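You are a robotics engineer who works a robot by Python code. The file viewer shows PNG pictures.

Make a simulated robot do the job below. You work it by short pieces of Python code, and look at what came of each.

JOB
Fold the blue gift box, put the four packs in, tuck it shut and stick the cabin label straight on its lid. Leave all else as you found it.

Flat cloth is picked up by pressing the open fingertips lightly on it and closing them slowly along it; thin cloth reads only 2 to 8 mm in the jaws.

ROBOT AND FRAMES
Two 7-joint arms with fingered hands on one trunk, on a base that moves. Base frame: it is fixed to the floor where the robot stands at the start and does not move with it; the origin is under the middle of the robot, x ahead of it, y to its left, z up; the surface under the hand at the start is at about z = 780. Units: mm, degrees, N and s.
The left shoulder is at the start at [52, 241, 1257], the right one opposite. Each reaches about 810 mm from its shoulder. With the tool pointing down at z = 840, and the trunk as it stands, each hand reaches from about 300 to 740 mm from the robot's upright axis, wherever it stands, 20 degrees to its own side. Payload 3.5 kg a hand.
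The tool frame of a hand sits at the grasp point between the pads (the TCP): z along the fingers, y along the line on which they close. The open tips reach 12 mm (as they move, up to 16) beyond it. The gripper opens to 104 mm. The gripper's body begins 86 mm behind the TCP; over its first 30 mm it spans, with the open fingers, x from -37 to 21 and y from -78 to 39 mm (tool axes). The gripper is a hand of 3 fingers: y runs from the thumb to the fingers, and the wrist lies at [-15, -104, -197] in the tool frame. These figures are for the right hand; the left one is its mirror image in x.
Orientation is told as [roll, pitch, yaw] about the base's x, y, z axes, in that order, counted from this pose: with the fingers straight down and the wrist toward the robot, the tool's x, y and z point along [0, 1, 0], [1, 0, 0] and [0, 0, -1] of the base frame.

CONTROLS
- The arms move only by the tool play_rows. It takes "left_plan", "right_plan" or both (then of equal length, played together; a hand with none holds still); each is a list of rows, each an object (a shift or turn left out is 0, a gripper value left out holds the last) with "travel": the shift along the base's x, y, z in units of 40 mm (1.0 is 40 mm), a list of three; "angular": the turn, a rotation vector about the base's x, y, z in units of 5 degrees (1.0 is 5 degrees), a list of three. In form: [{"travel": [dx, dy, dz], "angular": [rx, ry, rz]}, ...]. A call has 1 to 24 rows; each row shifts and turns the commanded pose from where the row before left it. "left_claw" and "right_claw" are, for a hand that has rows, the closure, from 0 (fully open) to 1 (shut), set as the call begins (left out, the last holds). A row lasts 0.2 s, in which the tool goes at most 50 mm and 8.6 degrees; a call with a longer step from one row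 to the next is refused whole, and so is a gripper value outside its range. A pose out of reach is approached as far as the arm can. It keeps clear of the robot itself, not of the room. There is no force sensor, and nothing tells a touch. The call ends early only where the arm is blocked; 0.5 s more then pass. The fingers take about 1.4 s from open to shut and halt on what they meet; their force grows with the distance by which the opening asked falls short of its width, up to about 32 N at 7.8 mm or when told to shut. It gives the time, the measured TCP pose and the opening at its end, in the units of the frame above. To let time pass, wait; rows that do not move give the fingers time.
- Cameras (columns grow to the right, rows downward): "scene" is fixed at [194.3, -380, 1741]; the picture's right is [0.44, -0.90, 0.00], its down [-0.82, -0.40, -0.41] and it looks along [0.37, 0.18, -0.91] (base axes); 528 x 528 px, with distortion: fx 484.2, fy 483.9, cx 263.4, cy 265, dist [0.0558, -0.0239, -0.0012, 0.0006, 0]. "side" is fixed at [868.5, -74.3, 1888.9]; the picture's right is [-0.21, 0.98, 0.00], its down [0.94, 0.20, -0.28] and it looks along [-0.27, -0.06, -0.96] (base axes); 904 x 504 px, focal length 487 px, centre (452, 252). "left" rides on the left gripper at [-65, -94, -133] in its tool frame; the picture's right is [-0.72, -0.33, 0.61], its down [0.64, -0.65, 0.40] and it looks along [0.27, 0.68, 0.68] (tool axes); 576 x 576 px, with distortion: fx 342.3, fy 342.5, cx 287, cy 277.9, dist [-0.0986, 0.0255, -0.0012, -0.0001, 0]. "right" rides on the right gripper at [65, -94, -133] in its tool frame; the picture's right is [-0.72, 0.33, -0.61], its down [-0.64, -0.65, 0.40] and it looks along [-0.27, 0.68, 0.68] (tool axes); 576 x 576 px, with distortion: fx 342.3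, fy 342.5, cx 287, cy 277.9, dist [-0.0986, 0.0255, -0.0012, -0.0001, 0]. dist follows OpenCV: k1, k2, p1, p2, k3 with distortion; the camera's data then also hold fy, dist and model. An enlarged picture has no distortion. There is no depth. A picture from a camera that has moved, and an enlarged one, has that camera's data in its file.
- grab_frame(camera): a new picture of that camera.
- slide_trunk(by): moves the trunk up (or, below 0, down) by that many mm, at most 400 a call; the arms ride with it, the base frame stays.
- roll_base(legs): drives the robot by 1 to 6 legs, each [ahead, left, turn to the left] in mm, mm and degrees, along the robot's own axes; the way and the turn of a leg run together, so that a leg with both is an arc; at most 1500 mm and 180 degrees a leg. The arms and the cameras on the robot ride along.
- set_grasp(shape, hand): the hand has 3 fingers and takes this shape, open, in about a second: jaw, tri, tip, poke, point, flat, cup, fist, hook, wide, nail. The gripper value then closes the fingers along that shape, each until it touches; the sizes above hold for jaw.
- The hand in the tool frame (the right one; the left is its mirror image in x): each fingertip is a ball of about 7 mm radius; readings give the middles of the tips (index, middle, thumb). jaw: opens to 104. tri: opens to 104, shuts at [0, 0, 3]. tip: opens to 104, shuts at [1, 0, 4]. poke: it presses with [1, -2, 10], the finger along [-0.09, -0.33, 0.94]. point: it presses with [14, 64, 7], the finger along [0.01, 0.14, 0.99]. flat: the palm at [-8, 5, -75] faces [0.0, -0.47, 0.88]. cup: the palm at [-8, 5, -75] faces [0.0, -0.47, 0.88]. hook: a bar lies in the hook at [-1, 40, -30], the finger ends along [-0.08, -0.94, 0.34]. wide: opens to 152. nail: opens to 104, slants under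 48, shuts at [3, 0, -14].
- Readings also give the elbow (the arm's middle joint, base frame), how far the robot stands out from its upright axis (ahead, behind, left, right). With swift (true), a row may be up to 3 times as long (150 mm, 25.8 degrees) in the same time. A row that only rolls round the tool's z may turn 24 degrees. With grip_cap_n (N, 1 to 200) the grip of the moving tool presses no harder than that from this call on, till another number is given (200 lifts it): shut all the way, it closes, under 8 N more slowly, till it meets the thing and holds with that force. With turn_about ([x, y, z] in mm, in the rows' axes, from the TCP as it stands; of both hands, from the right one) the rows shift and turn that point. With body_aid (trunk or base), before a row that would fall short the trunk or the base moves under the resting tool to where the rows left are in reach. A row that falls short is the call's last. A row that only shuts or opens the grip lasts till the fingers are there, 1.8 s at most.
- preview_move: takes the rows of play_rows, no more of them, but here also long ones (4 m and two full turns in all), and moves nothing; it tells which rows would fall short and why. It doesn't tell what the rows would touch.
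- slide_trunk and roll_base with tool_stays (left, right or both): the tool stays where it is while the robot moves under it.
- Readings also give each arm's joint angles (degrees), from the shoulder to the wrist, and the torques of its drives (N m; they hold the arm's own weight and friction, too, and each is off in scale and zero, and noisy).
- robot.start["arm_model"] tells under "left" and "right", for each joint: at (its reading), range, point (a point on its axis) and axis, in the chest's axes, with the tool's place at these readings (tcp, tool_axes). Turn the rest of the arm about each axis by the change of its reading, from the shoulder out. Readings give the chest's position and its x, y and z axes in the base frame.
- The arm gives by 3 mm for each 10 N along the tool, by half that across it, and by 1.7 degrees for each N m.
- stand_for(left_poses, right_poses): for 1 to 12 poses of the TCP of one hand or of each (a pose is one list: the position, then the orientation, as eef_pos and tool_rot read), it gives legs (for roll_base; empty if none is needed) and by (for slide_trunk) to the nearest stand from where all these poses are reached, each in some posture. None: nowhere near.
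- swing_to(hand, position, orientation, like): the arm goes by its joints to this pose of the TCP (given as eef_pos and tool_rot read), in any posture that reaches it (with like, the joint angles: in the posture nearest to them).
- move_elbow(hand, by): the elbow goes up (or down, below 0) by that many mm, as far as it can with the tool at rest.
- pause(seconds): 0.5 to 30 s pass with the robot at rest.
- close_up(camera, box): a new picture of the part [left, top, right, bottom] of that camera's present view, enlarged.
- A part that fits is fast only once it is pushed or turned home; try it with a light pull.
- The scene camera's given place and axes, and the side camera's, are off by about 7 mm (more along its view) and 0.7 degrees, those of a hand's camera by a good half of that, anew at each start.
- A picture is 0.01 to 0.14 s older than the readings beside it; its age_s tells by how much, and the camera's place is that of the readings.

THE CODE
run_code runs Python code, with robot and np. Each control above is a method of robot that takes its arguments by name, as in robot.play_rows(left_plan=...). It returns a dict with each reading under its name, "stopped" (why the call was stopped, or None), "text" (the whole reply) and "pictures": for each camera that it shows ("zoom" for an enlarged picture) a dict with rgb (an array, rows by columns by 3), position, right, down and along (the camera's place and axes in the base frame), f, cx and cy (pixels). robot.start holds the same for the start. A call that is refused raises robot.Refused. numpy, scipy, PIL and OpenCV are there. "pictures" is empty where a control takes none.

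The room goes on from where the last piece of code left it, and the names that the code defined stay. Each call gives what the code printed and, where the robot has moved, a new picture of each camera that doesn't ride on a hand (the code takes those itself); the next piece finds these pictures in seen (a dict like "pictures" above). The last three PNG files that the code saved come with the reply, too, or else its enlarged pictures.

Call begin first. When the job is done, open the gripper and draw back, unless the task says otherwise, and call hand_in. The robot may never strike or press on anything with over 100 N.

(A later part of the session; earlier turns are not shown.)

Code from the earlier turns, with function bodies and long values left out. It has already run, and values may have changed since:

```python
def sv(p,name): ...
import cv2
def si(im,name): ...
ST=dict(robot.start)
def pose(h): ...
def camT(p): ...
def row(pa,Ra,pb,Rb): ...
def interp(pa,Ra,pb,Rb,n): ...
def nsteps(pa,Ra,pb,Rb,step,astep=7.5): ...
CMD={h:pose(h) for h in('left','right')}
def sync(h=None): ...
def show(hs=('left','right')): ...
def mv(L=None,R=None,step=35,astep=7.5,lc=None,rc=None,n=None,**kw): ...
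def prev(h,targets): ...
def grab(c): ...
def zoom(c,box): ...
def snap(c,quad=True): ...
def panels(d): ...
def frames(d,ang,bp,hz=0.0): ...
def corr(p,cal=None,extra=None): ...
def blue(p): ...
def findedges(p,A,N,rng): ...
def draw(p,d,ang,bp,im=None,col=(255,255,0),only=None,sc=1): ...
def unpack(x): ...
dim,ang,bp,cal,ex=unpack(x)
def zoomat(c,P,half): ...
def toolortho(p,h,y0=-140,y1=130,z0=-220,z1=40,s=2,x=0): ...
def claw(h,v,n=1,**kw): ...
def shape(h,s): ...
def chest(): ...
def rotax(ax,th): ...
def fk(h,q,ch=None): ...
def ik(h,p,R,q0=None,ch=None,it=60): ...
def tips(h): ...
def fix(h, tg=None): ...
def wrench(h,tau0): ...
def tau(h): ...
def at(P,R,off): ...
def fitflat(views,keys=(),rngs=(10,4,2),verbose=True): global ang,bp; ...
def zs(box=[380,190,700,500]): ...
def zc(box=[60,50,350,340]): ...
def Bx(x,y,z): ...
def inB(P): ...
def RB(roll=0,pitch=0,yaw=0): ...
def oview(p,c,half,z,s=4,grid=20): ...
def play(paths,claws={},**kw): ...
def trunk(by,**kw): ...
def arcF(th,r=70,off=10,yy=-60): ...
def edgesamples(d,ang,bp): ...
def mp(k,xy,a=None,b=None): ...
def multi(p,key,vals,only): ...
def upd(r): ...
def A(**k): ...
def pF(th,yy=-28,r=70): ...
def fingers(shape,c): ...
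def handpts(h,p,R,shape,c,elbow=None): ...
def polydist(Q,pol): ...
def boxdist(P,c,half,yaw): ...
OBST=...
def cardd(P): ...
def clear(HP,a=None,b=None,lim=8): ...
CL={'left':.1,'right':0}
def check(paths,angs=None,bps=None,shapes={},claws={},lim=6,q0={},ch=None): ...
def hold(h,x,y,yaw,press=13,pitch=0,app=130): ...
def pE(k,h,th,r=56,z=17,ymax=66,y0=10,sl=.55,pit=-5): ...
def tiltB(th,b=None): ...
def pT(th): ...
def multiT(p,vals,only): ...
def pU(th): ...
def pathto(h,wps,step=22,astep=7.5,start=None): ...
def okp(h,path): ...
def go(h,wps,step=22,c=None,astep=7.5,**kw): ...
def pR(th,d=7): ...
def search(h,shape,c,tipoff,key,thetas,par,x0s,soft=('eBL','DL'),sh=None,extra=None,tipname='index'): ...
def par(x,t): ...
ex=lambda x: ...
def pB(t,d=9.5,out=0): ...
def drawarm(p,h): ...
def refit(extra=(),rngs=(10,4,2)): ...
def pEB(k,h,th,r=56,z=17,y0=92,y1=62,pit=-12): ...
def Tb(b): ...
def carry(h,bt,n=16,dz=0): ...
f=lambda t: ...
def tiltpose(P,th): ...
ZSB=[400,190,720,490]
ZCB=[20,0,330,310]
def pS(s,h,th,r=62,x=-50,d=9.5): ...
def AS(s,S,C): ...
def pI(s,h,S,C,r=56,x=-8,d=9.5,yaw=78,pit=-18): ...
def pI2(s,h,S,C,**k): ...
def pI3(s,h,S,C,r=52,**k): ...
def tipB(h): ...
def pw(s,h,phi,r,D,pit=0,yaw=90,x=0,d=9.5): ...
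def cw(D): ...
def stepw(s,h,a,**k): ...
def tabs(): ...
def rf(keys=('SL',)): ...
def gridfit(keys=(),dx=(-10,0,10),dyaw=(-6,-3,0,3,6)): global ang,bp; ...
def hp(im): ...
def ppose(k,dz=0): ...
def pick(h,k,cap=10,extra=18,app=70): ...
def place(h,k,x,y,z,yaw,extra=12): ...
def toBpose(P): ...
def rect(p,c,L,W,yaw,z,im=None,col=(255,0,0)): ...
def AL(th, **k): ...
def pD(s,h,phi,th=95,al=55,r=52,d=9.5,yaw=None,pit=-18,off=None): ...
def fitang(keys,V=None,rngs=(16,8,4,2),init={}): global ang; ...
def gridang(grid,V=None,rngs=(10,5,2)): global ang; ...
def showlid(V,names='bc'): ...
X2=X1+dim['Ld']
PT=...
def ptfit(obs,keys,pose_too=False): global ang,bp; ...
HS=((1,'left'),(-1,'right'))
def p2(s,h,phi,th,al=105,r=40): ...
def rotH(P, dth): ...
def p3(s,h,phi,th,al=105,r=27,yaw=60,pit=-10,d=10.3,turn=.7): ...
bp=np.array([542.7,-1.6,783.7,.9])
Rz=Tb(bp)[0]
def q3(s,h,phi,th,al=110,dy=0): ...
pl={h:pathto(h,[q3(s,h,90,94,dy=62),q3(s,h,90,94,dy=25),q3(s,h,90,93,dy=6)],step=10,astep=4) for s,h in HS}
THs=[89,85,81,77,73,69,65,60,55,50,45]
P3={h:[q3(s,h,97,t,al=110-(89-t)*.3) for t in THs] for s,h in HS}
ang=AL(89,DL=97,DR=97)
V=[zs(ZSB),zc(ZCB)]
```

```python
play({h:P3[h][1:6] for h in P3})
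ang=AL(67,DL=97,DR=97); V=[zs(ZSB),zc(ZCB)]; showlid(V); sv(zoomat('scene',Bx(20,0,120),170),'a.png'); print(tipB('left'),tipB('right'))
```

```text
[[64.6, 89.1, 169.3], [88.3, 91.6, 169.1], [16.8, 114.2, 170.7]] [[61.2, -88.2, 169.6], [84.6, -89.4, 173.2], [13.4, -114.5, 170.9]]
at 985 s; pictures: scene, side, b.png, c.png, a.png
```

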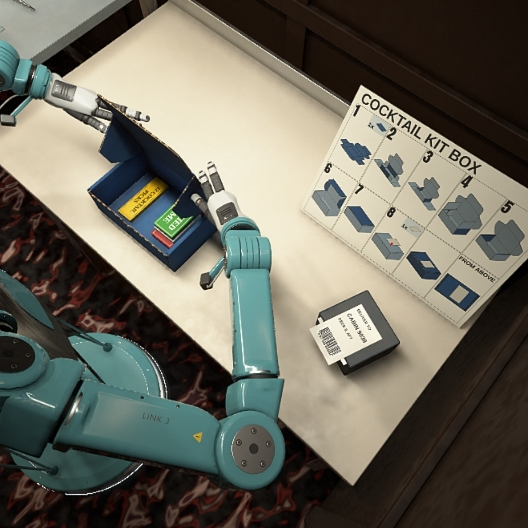

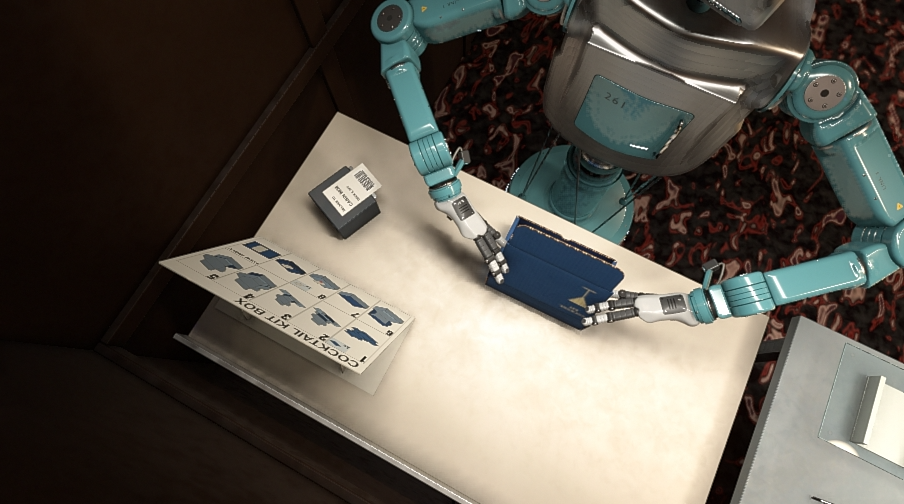

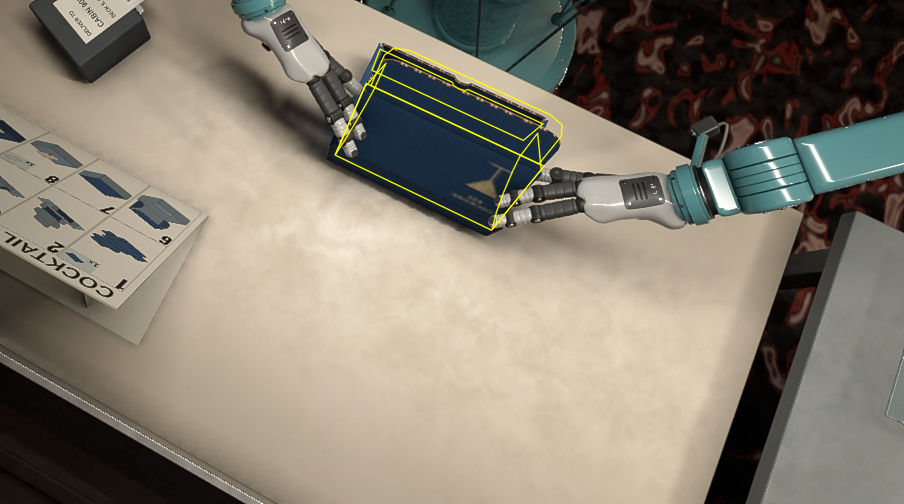

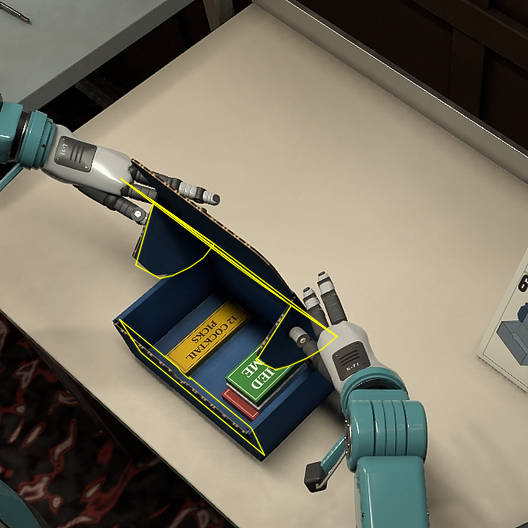

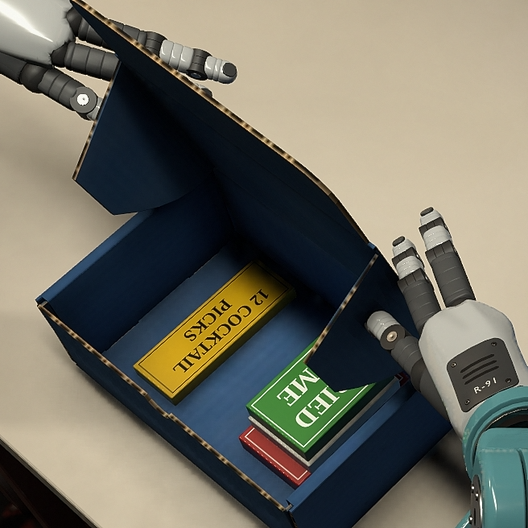

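```python
ptfit([(V[1],'DLc',(133,256)),(V[1],'DRc',(257,357)),(V[1],'FL',(113,320)),(V[0],'FL',(547,120)),(V[1],'FRb',(261,461)),(V[0],'FR',(381,43))],['lid','DL','DR'],True)
th1=180-ang['B']-ang['lid']; Rz=Tb(bp)[0]
THs=np.linspace(th1-3,54,5)
P3={h:[q3(s,h,97,t,al=100-(th1-t)*.4) for t in THs] for s,h in HS}
print([ (P3[h][0][0]-CMD[h][0]).round(1) for h in P3])
check(P3,angs=[AL(t,DL=97,DR=97) for t in THs],lim=8); print([okp(h,P3[h]) for h in P3]); play(P3)
ang=AL(56,DL=97,DR=97); V=[zs(ZSB),zc(ZCB)]; showlid(V); sv(zoomat('scene',Bx(0,0,110),170),'a.png'); print(tipB('left'),tipB('right'))
```

```text
{'lid': 18.1, 'DL': 96.7, 'DR': 93.8} theta 72.9 bp [ 5.362e+02 -8.000e-01  7.837e+02  4.000e-01] res [-0.1  0.2  0.1 -0.1  1.3  1.6 -1.6 -0.4 -0.7 -1.1  2.3  0.6]
[array([-2.3,  0.2, -4.3]), array([-5.9,  0.1, -4.3])]
Rindex2-lid -2@4; Lindex3-lid -2@4; Lindex2-lid -2@4; Lindex2-DL -1@4; Rindex3-lid -1@4; Rindex2-DR -1@4; Rthumbtip-DR -0@4; Lindex3-DL 1@4; Lthumbtip-DL 1@4; Lindextip-lid 2@4; Rindex3-DR 2@4; Rindextip-lid 2@4; Rindex1-DR 6@0; Lindex1-DL 6@0; Lindextip-DL 6@4; Rindextip-DR 8@4; Rindex1-lid 8@4
q end {'left': [43.0, 64.0, -58.0, 120.0, 49.0, -21.0, -15.0], 'right': [40.0, 63.0, -54.0, 119.0, 55.0, -21.0, -23.0]}
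[True, True]
[[48.3, 89.2, 150.7], [71.4, 91.7, 155.5], [1.4, 115.4, 141.7]] [[48.2, -89.4, 151.5], [70.4, -89.9, 159.3], [2.4, -115.2, 141.5]]
at 986 s; pictures: scene, side, b.png, c.png, a.png
```

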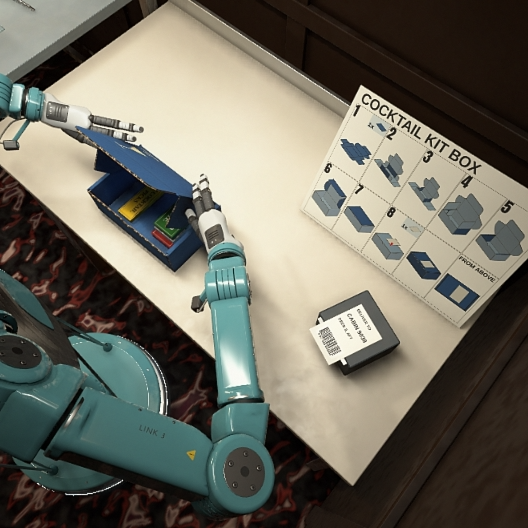

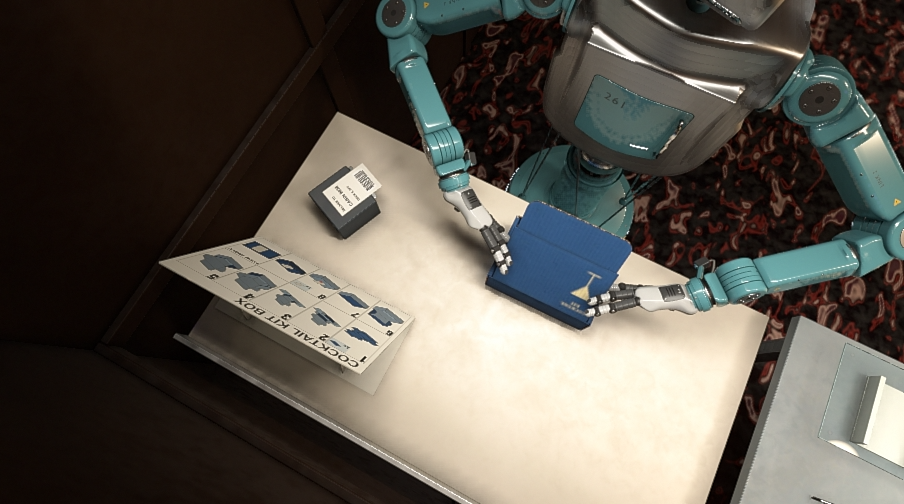

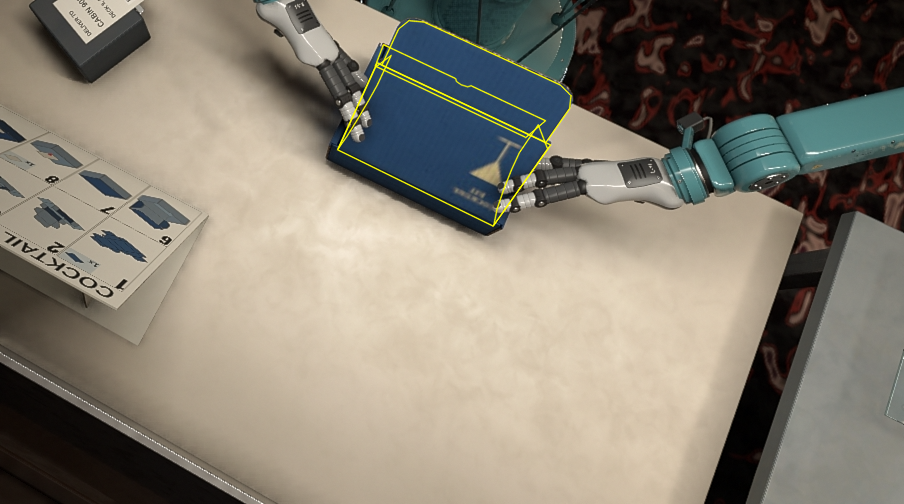

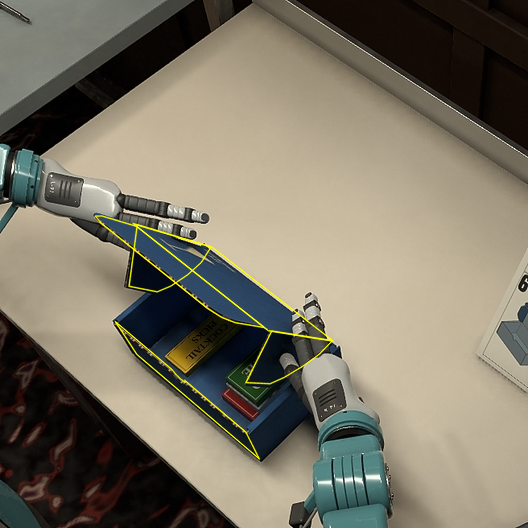

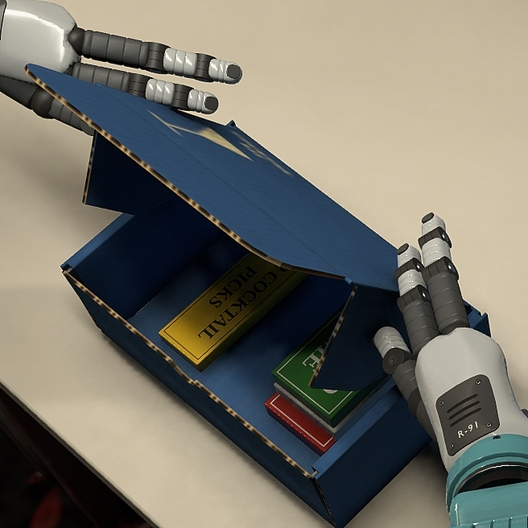

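```python
def q4(s,h,phi,th,al,dy=0):
    turn=(.8*(min(90-th,36))+.55*max(0,90-th-36))/(90-th)
    P=p3(s,h,phi,th,al=al,r=26,yaw=63,pit=-10,turn=turn); return (P[0]+Rz@[0,s*dy,0],P[1])
THs=[50,46,42,38,34]
P3={h:[q4(s,h,96,t,92) for t in THs] for s,h in HS}
check(P3,angs=[AL(t,DL=96,DR=96) for t in THs],lim=8); print([okp(h,P3[h]) for h in P3]); play(P3)
ang=AL(34,DL=96,DR=96); V=[zs(ZSB),zc(ZCB)]; showlid(V); sv(zoomat('scene',Bx(-20,0,100),170),'a.png'); show()
```

```text
Lindex3-lid -4@4; Lindex2-lid -4@4; Rindex3-lid -3@4; Rindex2-lid -3@4; Lindex2-DL -2@4; Rindex2-DR -2@4; Lindextip-lid -1@4; Lindex3-DL -1@4; Rindextip-lid -1@4; Rindex3-DR -0@4; Rthumbtip-DR -0@4; Lthumbtip-DL 1@4; Lindextip-DL 4@4; Rindextip-DR 5@4; Rindex1-DR 6@0; Lindex1-DL 7@0
q end {'left': [24.0, 60.0, -46.0, 119.0, 27.0, -12.0, -12.0], 'right': [24.0, 60.0, -45.0, 118.0, 36.0, -11.0, -21.0]}
[True, True]
left p [567.2 174.3 860.3] rpy [ 39.  -25.2 -74.9] err [-0.2 -1.  -1.4] open 96.3 q [23.8, 59.9, -46.3, 118.8, 27.0, -11.0, -12.0] el [ 217.  492. 1018.]
right p [ 570.  -176.5  861.2] rpy [-39.  -25.2  75.7] err [-0.4 -0.8 -1. ] open 96.0 q [23.5, 60.0, -45.2, 118.2, 36.1, -10.6, -20.9] el [ 217. -488. 1020.]
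at 988 s; pictures: scene, side, b.png, c.png, a.png
```

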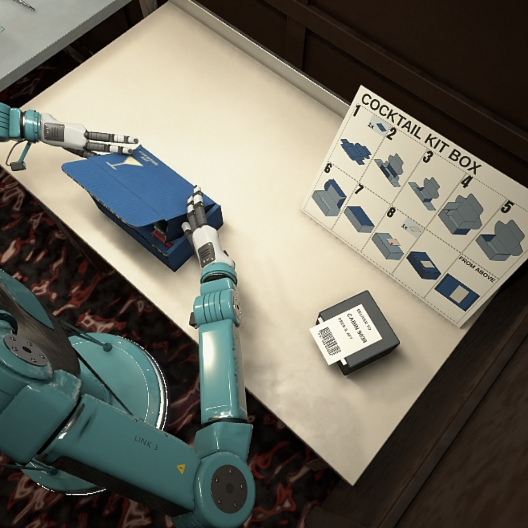

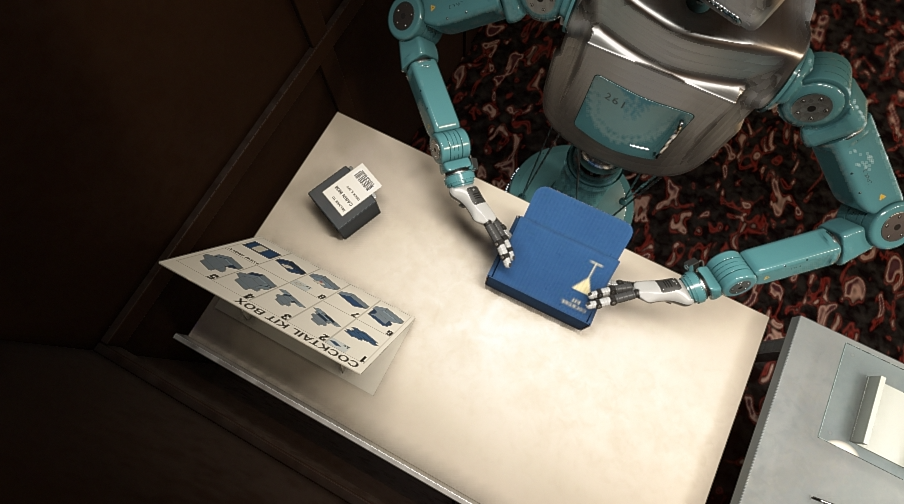

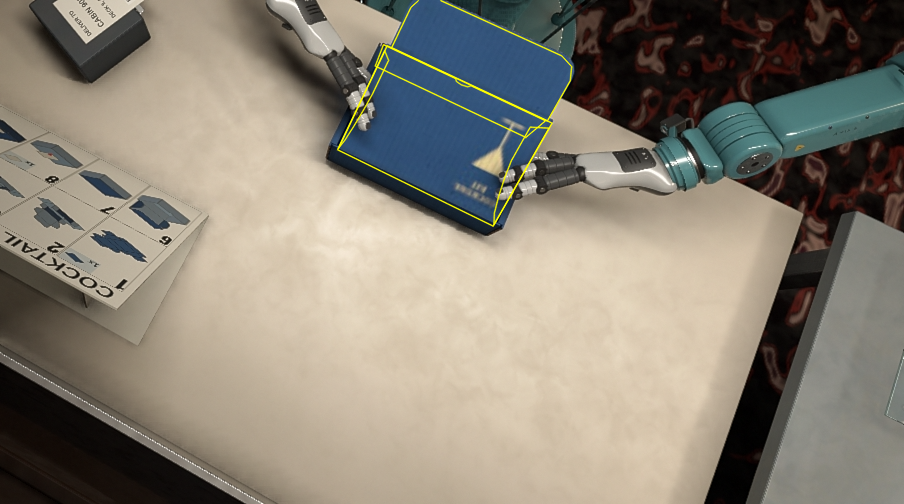

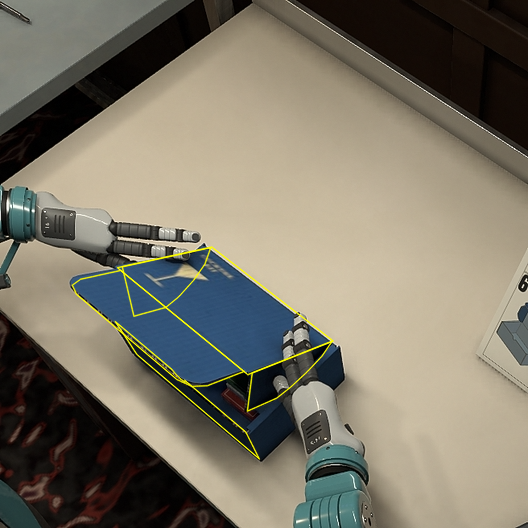

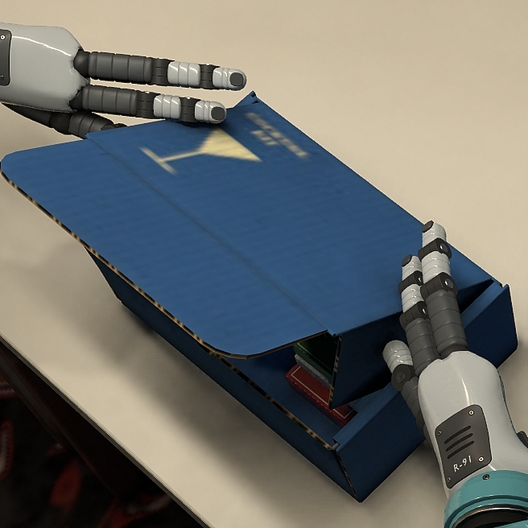

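```python
pl={h:pathto(h,[q4(s,h,96,34,92,dy=9)]+[q4(s,h,96,t,92,dy=9) for t in (42,50,58,66)]+[q4(s,h,96,68,92,dy=70)],step=8,astep=4) for s,h in HS}
print([okp(h,pl[h]) for h in pl]); play(pl)
ang=AL(48,DL=90,DR=90); V=[zs([400,150,720,450]),zc(ZCB)]; showlid(V); sv(zoomat('scene',Bx(-20,0,100),170),'a.png')
```

```text
[True, True]
at 992 s; pictures: scene, side, b.png, c.png, a.png
```

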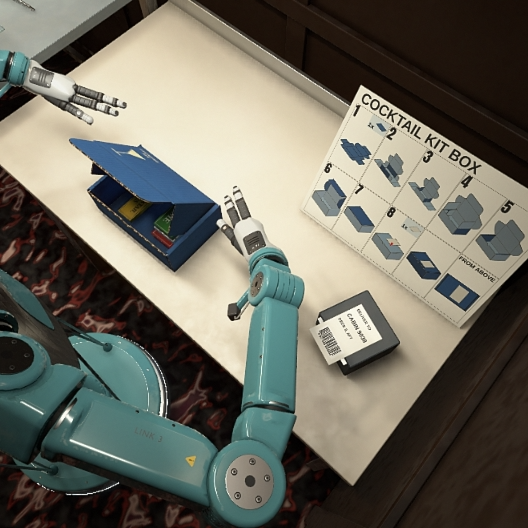

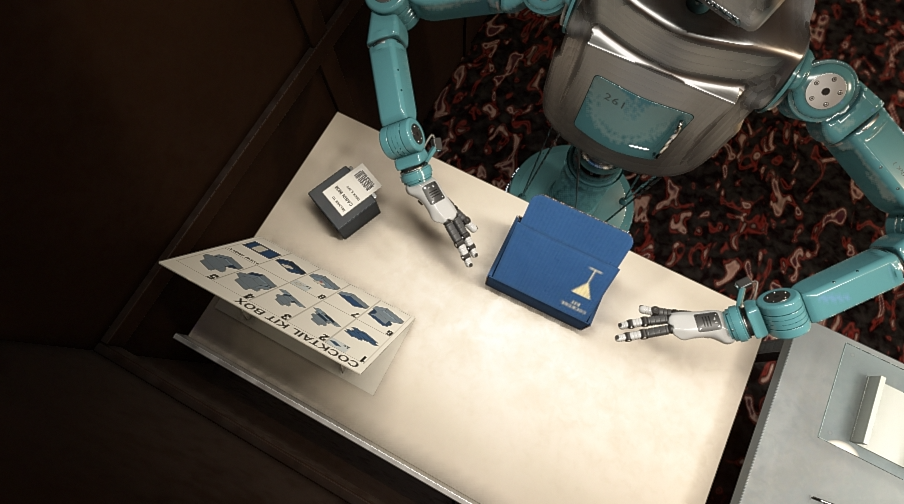

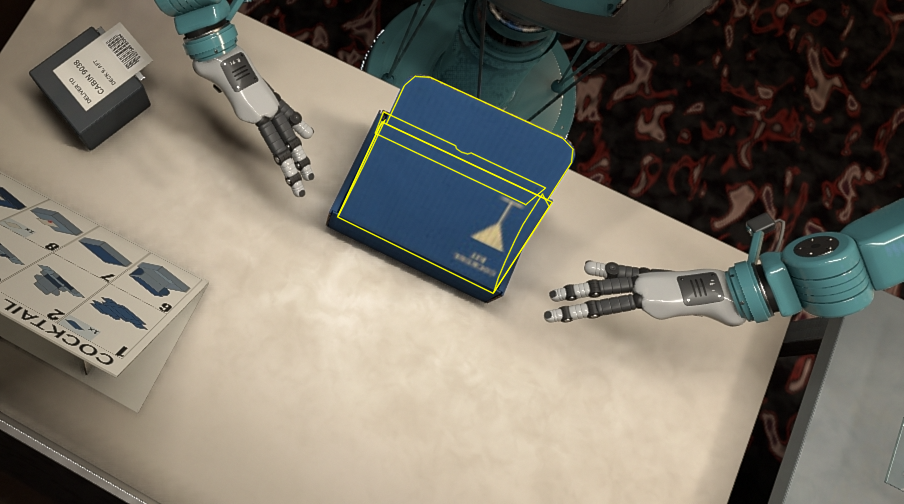

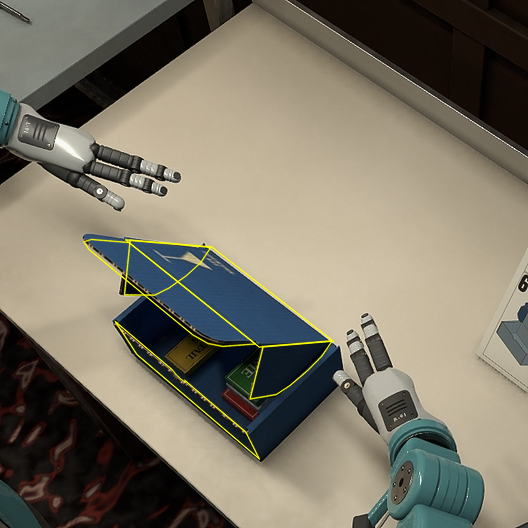

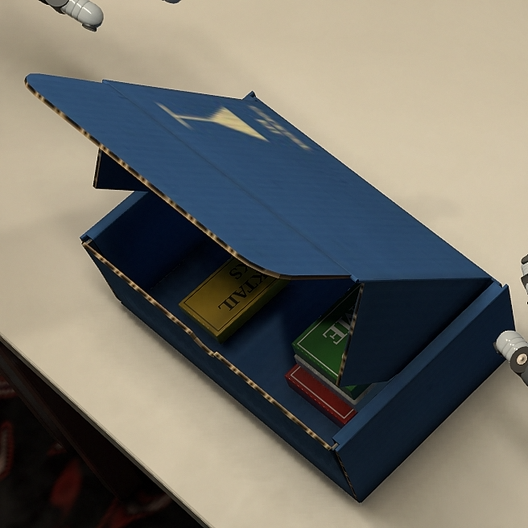

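```python
ZSB=[400,150,720,450]
OBST.pop('stack',None); OBST.pop('yellow',None)
ang=AL(48,DL=90,DR=90)
def pTk(th,T,r,D=98,pit=-15,y=-5,yaw=10,d=10.3):
    return at(mp('T',(X2+r,y,-d),AL(th,T=T)),RB(0,pit,yaw),[0,-D/2,3])
BS=(Bx(94,0,60),RB(0,0,-86))
pl=pathto('left',[(Bx(110,200,170),RB(0,0,-80)),(Bx(112,0,170),RB(0,0,-86)),(Bx(108,0,60),RB(0,0,-86)),BS])
check({'left':pl},shapes={'left':'jaw'},claws={'left':.3},lim=12); print(okp('left',pl))
seq=[(48,-25,68),(48,0,68),(45,20,64),(43,40,60),(43,60,56),(44,80,53),(45,95,52),(45,107,52)]
pr=[pTk(*a) for a in seq]
check({'right':pr,'left':[BS]},angs=[AL(a[0],T=max(0,a[1])) for a in seq],shapes={'left':'jaw','right':'jaw'},claws={'left':.3,'right':.2},lim=12)
print(okp('right',pathto('right',[(Bx(-30,-200,270),RB(0,-15,30))]+pr)))
```

```text
Lthumb2-B 2@21; Lthumb3-B 2@21; Lindex2-B 2@21; Lindex2-lid 2@21; Lindex3-B 2@21; Lthumbtip-B 3@21; Lthumb2-lid 3@21; Lthumb3-lid 3@21; Lindextip-B 3@21; Lindex3-lid 6@21; Lthumbtip-lid 10@21; Lindex1-lid 10@21; Lcam-lid 11@21
q end {'left': [72.0, 14.0, -70.0, 66.0, 87.0, -62.0, -45.0]}
True
Rthumbtip-T 1@7; Lthumb2-B 2@0; Lthumb3-B 2@0; Lindex2-B 2@0; Lindex2-lid 2@0; Lindex3-B 2@0; Lthumbtip-B 3@0; Lthumb2-lid 3@0; Lthumb3-lid 3@0; Lindextip-B 3@0; Lindex3-lid 6@0; Lthumbtip-lid 10@0; Lindex1-lid 10@0; Lcam-lid 11@0
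q end {'right': [101.0, 16.0, -107.0, 129.0, 32.0, -91.0, 109.0], 'left': [76.0, 15.0, -77.0, 66.0, 93.0, -59.0, -45.0]}
True
at 992 s; pictures: scene, side
```

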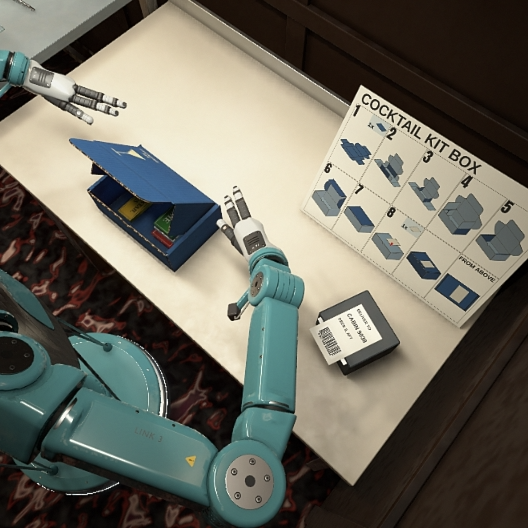

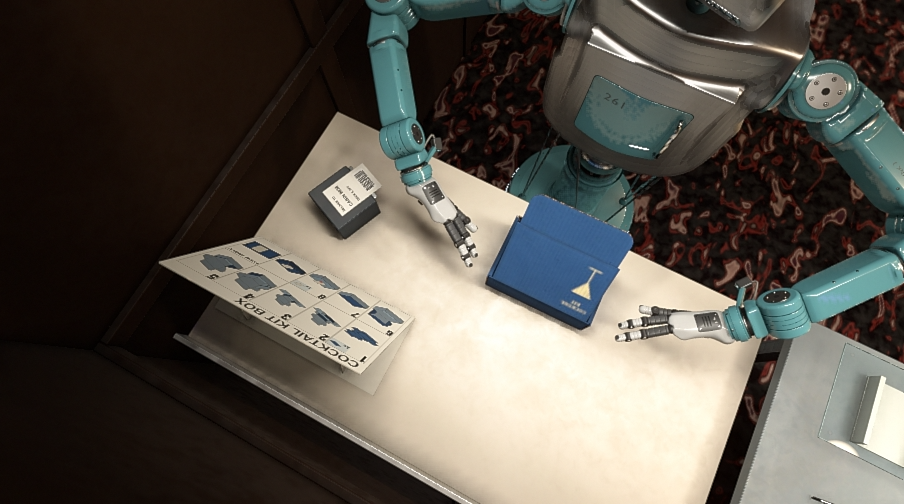

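```python
seq3=[(40,107,50),(35,107,47),(30,106,42),(25,104,35),(20,101,28)]
pr3=[pTk(*a,D=75) for a in seq3]
check({'right':pr3,'left':[BS]},angs=[AL(a[0],T=a[1]) for a in seq3],shapes={'left':'jaw','right':'jaw'},claws={'left':.3,'right':.42},lim=6,q0={'right':[101.0, 16.0, -107.0, 129.0, 32.0, -91.0, 109.0]})
print(okp('right',pathto('right',[(Bx(-30,-200,270),RB(0,-15,30))]+pr+pr3)))
print(robot.start['arm_model']['right']['range'])
shape('left','jaw'); claw('left',.3,n=2); CL['left']=.3
pl=pathto('left',[(Bx(110,215,170),RB(0,0,-80)),(Bx(112,0,170),RB(0,0,-86)),(Bx(108,0,60),RB(0,0,-86))])
check({'left':pl},lim=12); play({'left':pl})
e=pose('left')[0]-CMD['left'][0]; mv(L=(BS[0]-e,BS[1]),step=4); print(tipB('left'))
V=[zs(ZSB),zc(ZCB)]; showlid(V); sv(grab('left'),'a.png')
```

```text
Rindextip-lid -3@1; Rmiddletip-lid -0@1; Rthumbtip-T -0@4; Lthumb2-B 2@0; Lthumb3-B 2@0; Lindex2-B 2@0; Lindex3-B 2@0; Lindex2-lid 3@0; Lthumbtip-B 3@0; Lthumb3-lid 3@0; Lthumb2-lid 3@0; Lindextip-B 3@0; Lindex3-lid 6@0
q end {'right': [89.0, 16.0, -107.0, 130.0, 21.0, -97.0, 108.0], 'left': [76.0, 15.0, -77.0, 66.0, 93.0, -59.0, -45.0]}
True
[[-66.0, 170.0], [-23.0, 147.0], [-147.0, 147.0], [2.0, 144.0], [-164.0, 164.0], [-115.0, 115.0], [-172.0, 172.0]]

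q end {'left': [74.0, 12.0, -70.0, 60.0, 89.0, -63.0, -49.0]}
[[92.2, -43.1, 56.1], [109.1, -41.7, 56.1], [92.4, 43.7, 57.2]]
at 1000 s; pictures: scene, side, b.png, c.png, a.png
```

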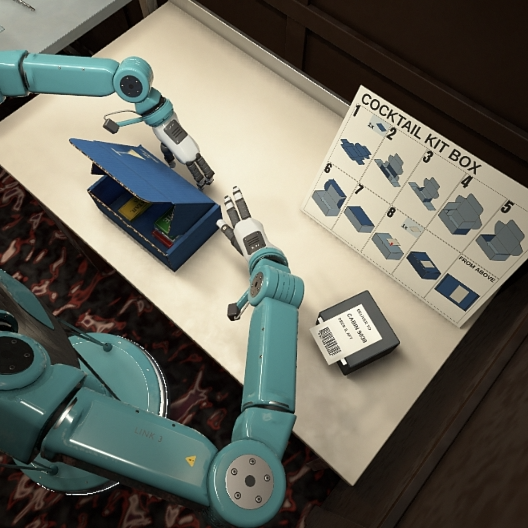

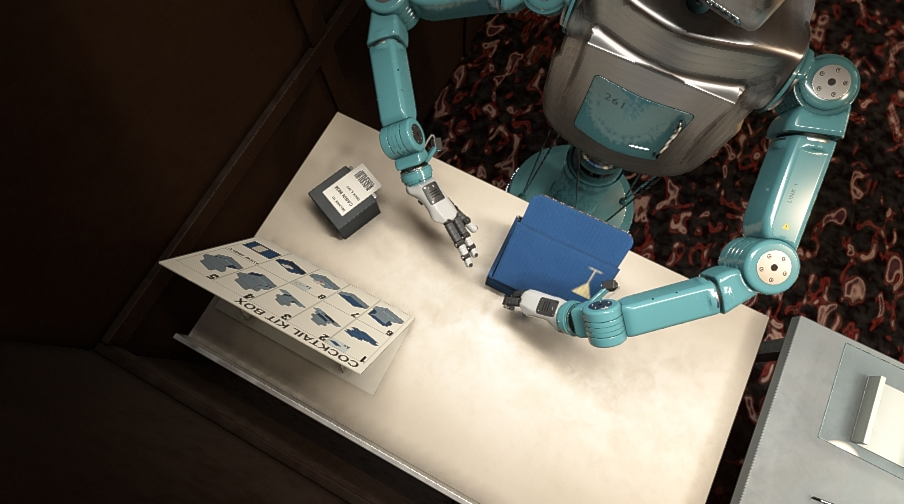

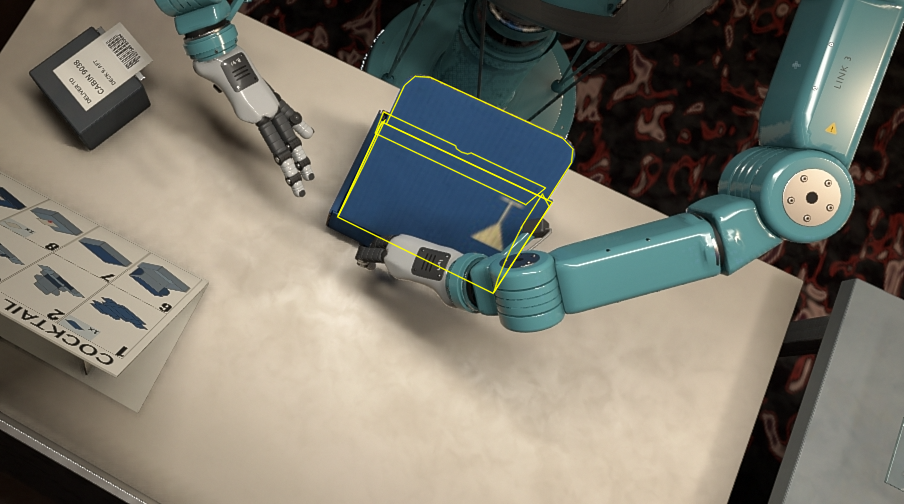

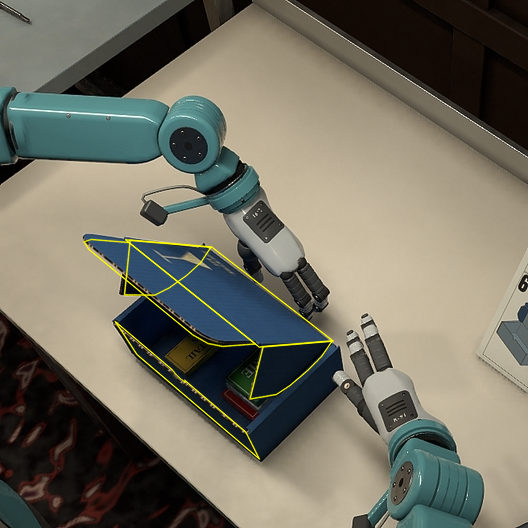

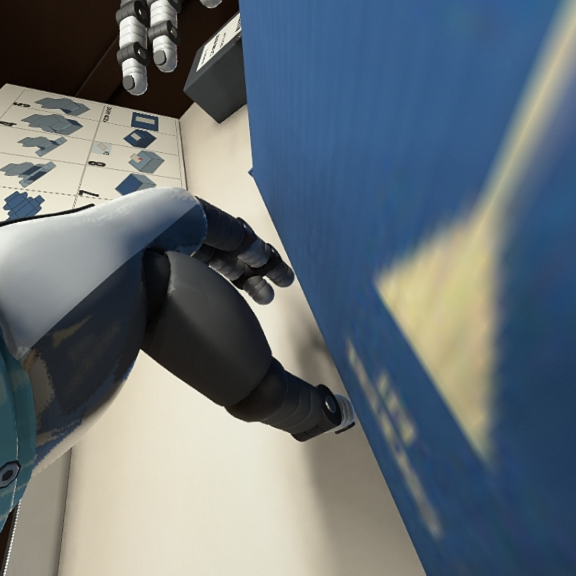

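```python
mv(L=(CMD['left'][0]+Rz@[-2.5,0,0],None),step=2)
go('right',[(Bx(0,-250,200),RB(0,-15,45))])
shape('right','jaw'); claw('right',.2,n=2); CL['right']=.2
pr=pathto('right',[(Bx(-10,-190,285),RB(0,-15,25)),(pTk(48,-25,68)[0]+[0,0,12],pTk(48,-25,68)[1]),pTk(48,-8,68)],step=20)
check({'right':pr},lim=12); print(okp('right',pr)); play({'right':pr})
pr=pathto('right',[pTk(*a) for a in [(48,0,68),(47,10,67),(45,20,65),(44,30,63),(43,45,60)]],step=7); print(okp('right',pr)); play({'right':pr})
ang=AL(36,T=30); V=[zs(ZSB),zc(ZCB)]; showlid(V); sv(grab('right'),'a.png'); print(tipB('right'))
```

```text
Lthumb2-B -1@0; Lthumb3-B -1@0; Lindex2-B -1@0; Lindex2-lid -1@0; Lindex3-B -1@0; Lthumbtip-B -0@0; Lthumb2-lid -0@0; Lthumb3-lid -0@0; Lindextip-B 0@0; Lindex3-lid 3@0; Lindex1-lid 8@0; Lthumbtip-lid 8@0; Lcam-lid 8@0; Rthumbtip-T 11@17; Lindex1-B 11@0; Lindextip-lid 12@0; Lcam-DL 12@0
q end {'right': [120.0, 19.0, -99.0, 128.0, 53.0, -86.0, 105.0]}
True
True
[[-0.7, 17.1, 217.3], [3.3, 0.0, 217.6], [-93.2, -6.0, 193.5]]
at 1012 s; pictures: scene, side, b.png, c.png, a.png
```

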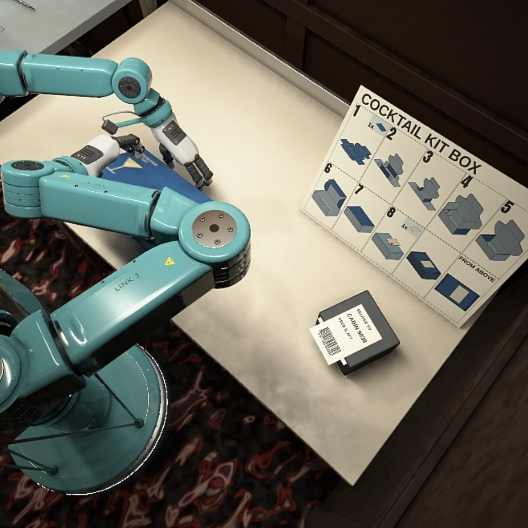

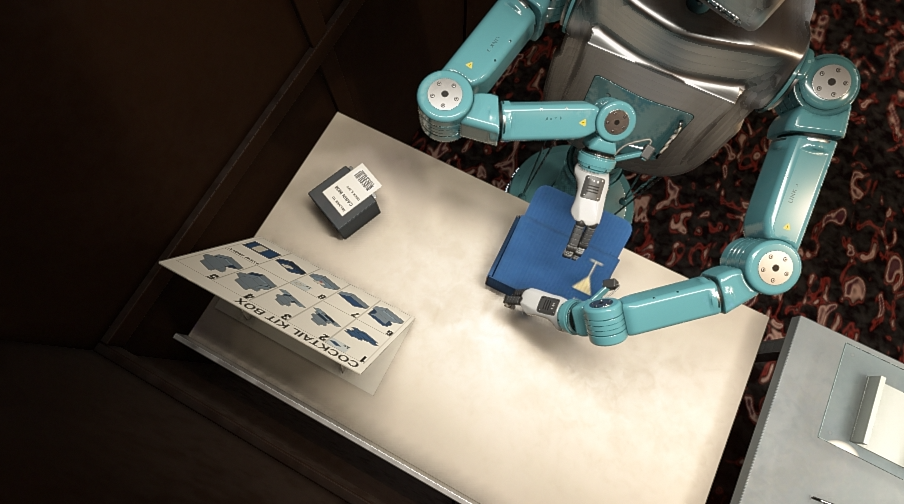

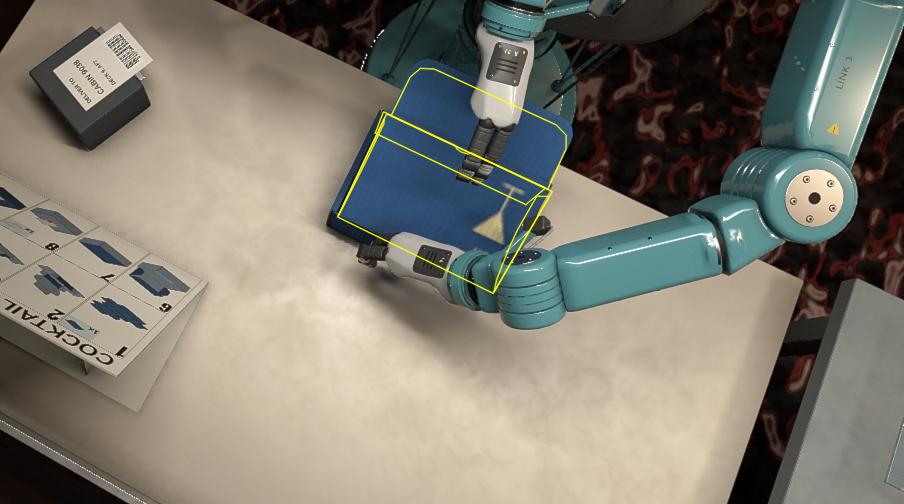

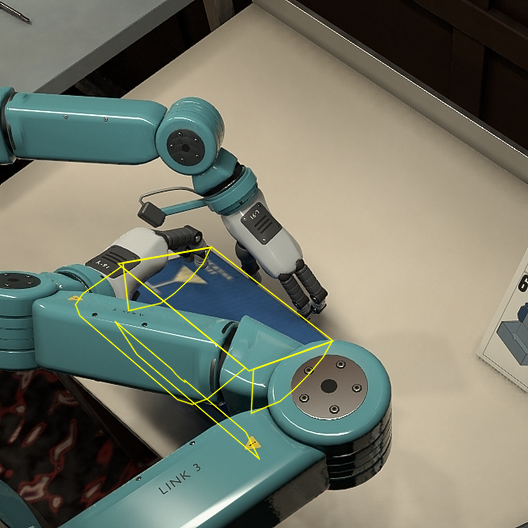

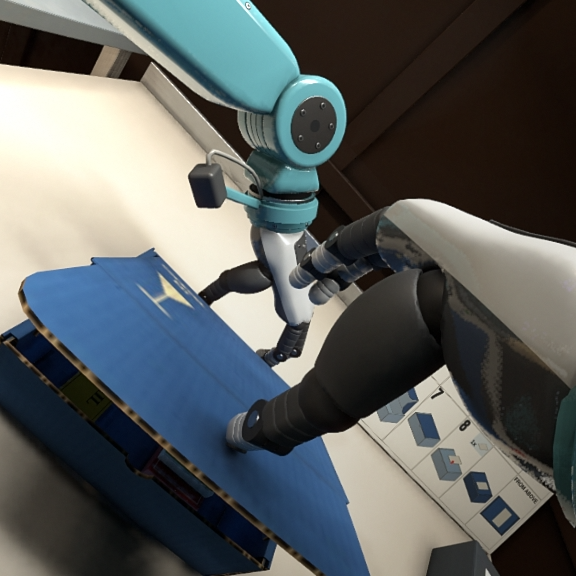

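```python
X3=X2+dim['Tk']; bt_=dim['bt']
PT.update(T1=('T',(X3-22,bt_,-1)),T2=('T',(X3-6.5,bt_-6.5,-1)),T3=('T',(X3,bt_-22,-1)))
pc=grab('right')
ptfit([(pc,'KL',(92,259)),(pc,'T2',(21,291)),(V[0],'T3',(541,105))],['lid','T'])
si(cv2.resize(draw(pc,dim,ang,bp,only=['lid','T','F','SL'])[220:576,0:400],None,fx=2.2,fy=2.2,interpolation=cv2.INTER_CUBIC),'a.png'); si(draw(V[0],dim,ang,bp,only=['lid','T','F']),'b.png')
def thumbrel():
    R_,t_=frames(dim,ang,bp)[1]['T']; q=(tips('right')[2]-t_)@R_-[X2,0,0]; return q.round(1)
print(thumbrel())
```

```text
{'lid': 61.1, 'T': 2.4} theta 29.9 bp [ 5.362e+02 -8.000e-01  7.837e+02  4.000e-01] res [ 0.2  0.   1.1  3.1 18.9 15.2]
[ 53.2  -6.  -13.2]
at 1012 s; pictures: a.png, b.png
```

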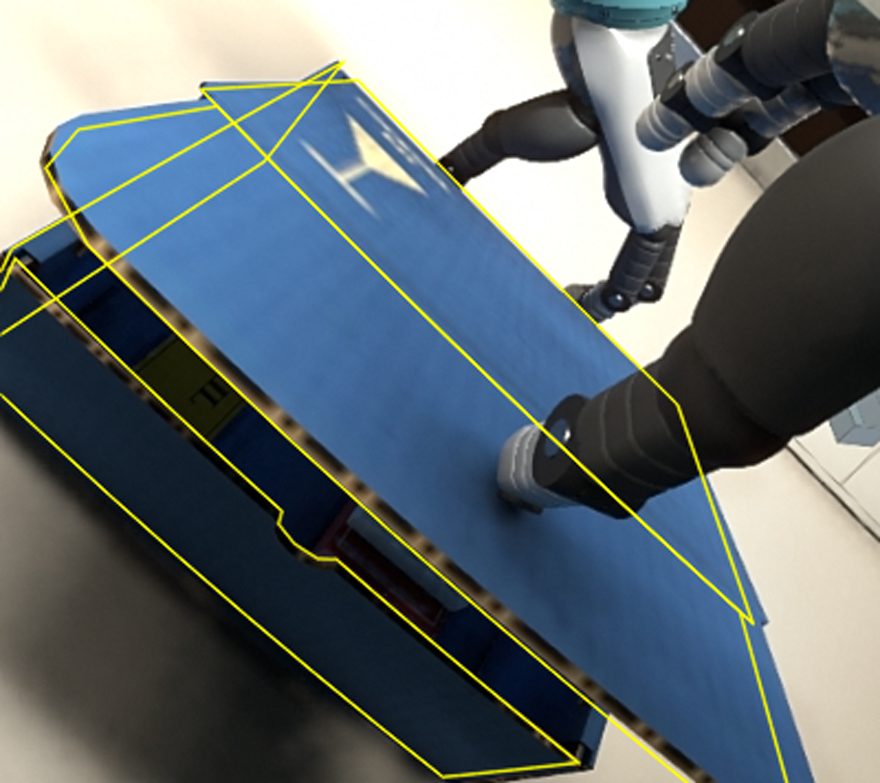

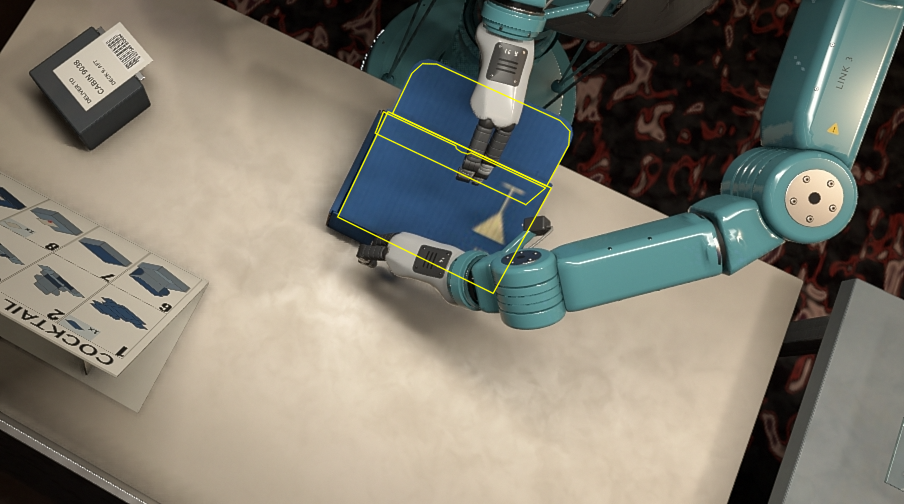

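```python
go('right',[(CMD['right'][0]+[0,0,55],None)],step=12)
claw('right',.8,n=4,grip_cap_n=10); CL['right']=.8; print(ST['right_fingertips'])
MJ=np.array(ST['right_fingertips'][1])
def pTs(th,T,r,y=5,yaw=85,d=9.5): return at(mp('T',(X2+r,y,-d),AL(th,T=T)),RB(0,0,yaw),MJ)
ang=AL(42,T=2)
pr=pathto('right',[pTs(52,0,55)]); check({'right':pr},lim=10); print(okp('right',pr)); play({'right':pr})
V=[zs(ZSB),zc(ZCB)]; showlid(V)
THs=[46,40,34,28,22,16,10,6,3]
pr=[pTs(t,2,55) for t in THs]; check({'right':pr},angs=[AL(t,T=2) for t in THs],lim=8); print(okp('right',pr))
```

```text
[[5.5, 16.3, 4.0], [-11.7, 18.3, 4.3], [0.9, -17.4, 3.0]]
Lthumb2-B -1@0; Lthumb3-B -1@0; Lindex2-B -1@0; Lindex2-lid -1@0; Lindex3-B -1@0; Lthumbtip-B -0@0; Lthumb2-lid -0@0; Lthumb3-lid -0@0; Lindextip-B 0@0; Lindex3-lid 4@0; Lthumbtip-lid 8@0; Lindex1-lid 9@0
q end {'right': [99.0, 34.0, -79.0, 115.0, 98.0, -63.0, -5.0]}
True
Rthumbtip-T -8@0; Rindextip-T -7@2; Lthumb2-B -1@0; Lthumb3-B -1@0; Lindex2-B -1@0; Lindex2-lid -1@0; Lindex3-B -1@0; Lthumbtip-B -0@0; Lthumb3-lid -0@0; Lthumb2-lid -0@0; Rmiddletip-T -0@0; Rthumb3-T 0@0; Lindextip-B 0@0; Rindex3-T 3@0; Rindex2-T 3@0; Lindex3-lid 3@0; Rthumb2-T 6@0
q end {'right': [74.0, 37.0, -86.0, 131.0, 63.0, -58.0, 9.0]}
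True
at 1019 s; pictures: scene, side, b.png, c.png
```

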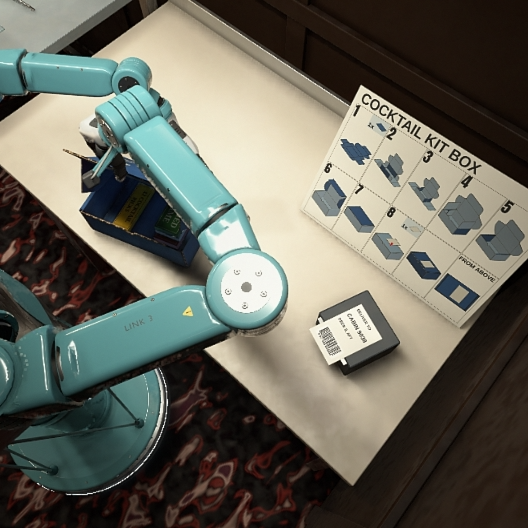

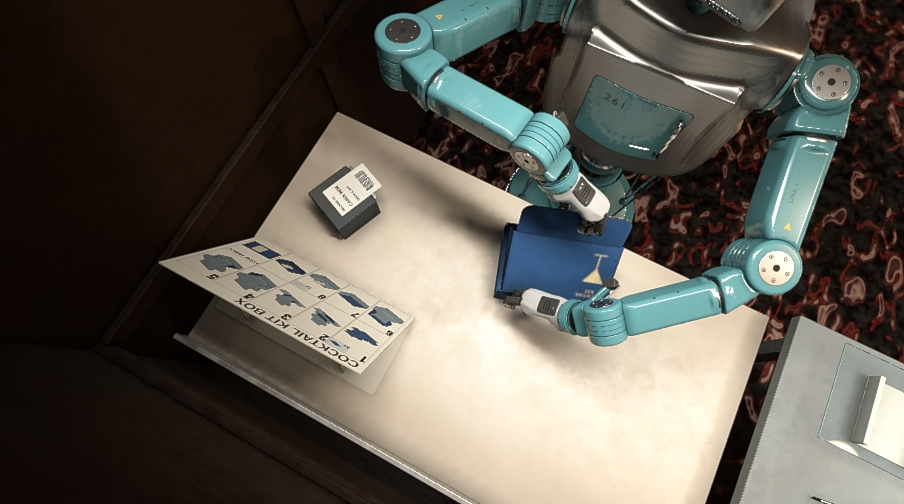

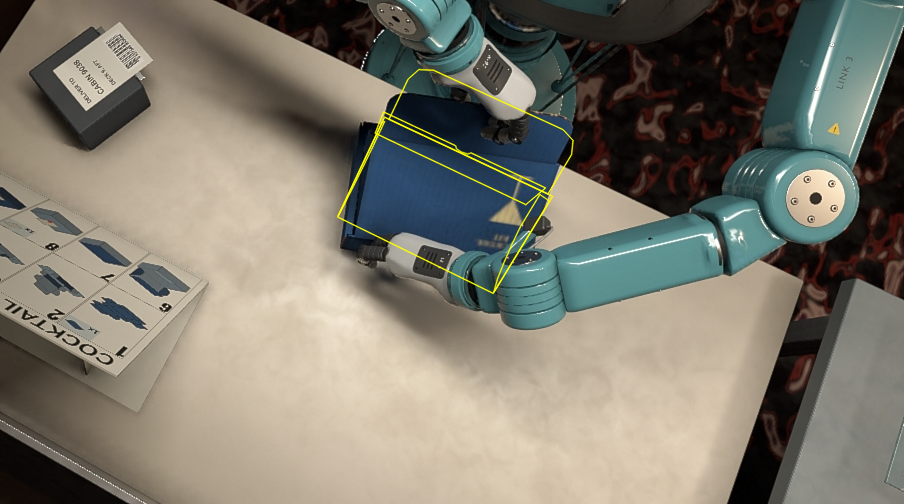

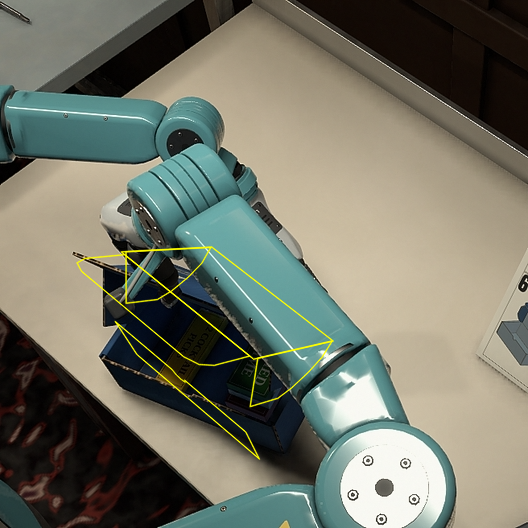

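```python
show(); print(tips('right').round(1),tips('left').round(1))
pc=grab('right'); sv(pc,'a.png'); V=[zoomat('side',[520,0,900],150),zoomat('scene',[500,0,880],200)]; sv(V[0],'b.png'); sv(V[1],'c.png')
```

```text
left p [6.291e+02 1.000e-01 8.437e+02] rpy [  0.3  -0.2 -85.5] err [ 2.  -1.7  0. ] open 73.9 q [77.9, 16.2, -80.9, 66.2, 95.9, -55.9, -45.3] el [ 436.  299. 1075.]
right p [ 482.   -14.6 1040.7] rpy [-0.4 -0.8 84.8] err [-0.3 -1.3  2.7] open 23.2 q [104.1, 35.2, -84.2, 115.6, 100.1, -58.4, -4.2] el [ 416. -390. 1203.]
[[ 4.7870e+02  5.4000e+00  1.0363e+03]
 [ 4.9430e+02  2.0000e-01  1.0377e+03]
 [ 4.7300e+02 -3.4500e+01  1.0367e+03]] [[626.6 -43.3 840.1]
 [643.3 -41.6 839.9]
 [625.9  43.6 840.8]]
at 1019 s; pictures: a.png, b.png, c.png
```

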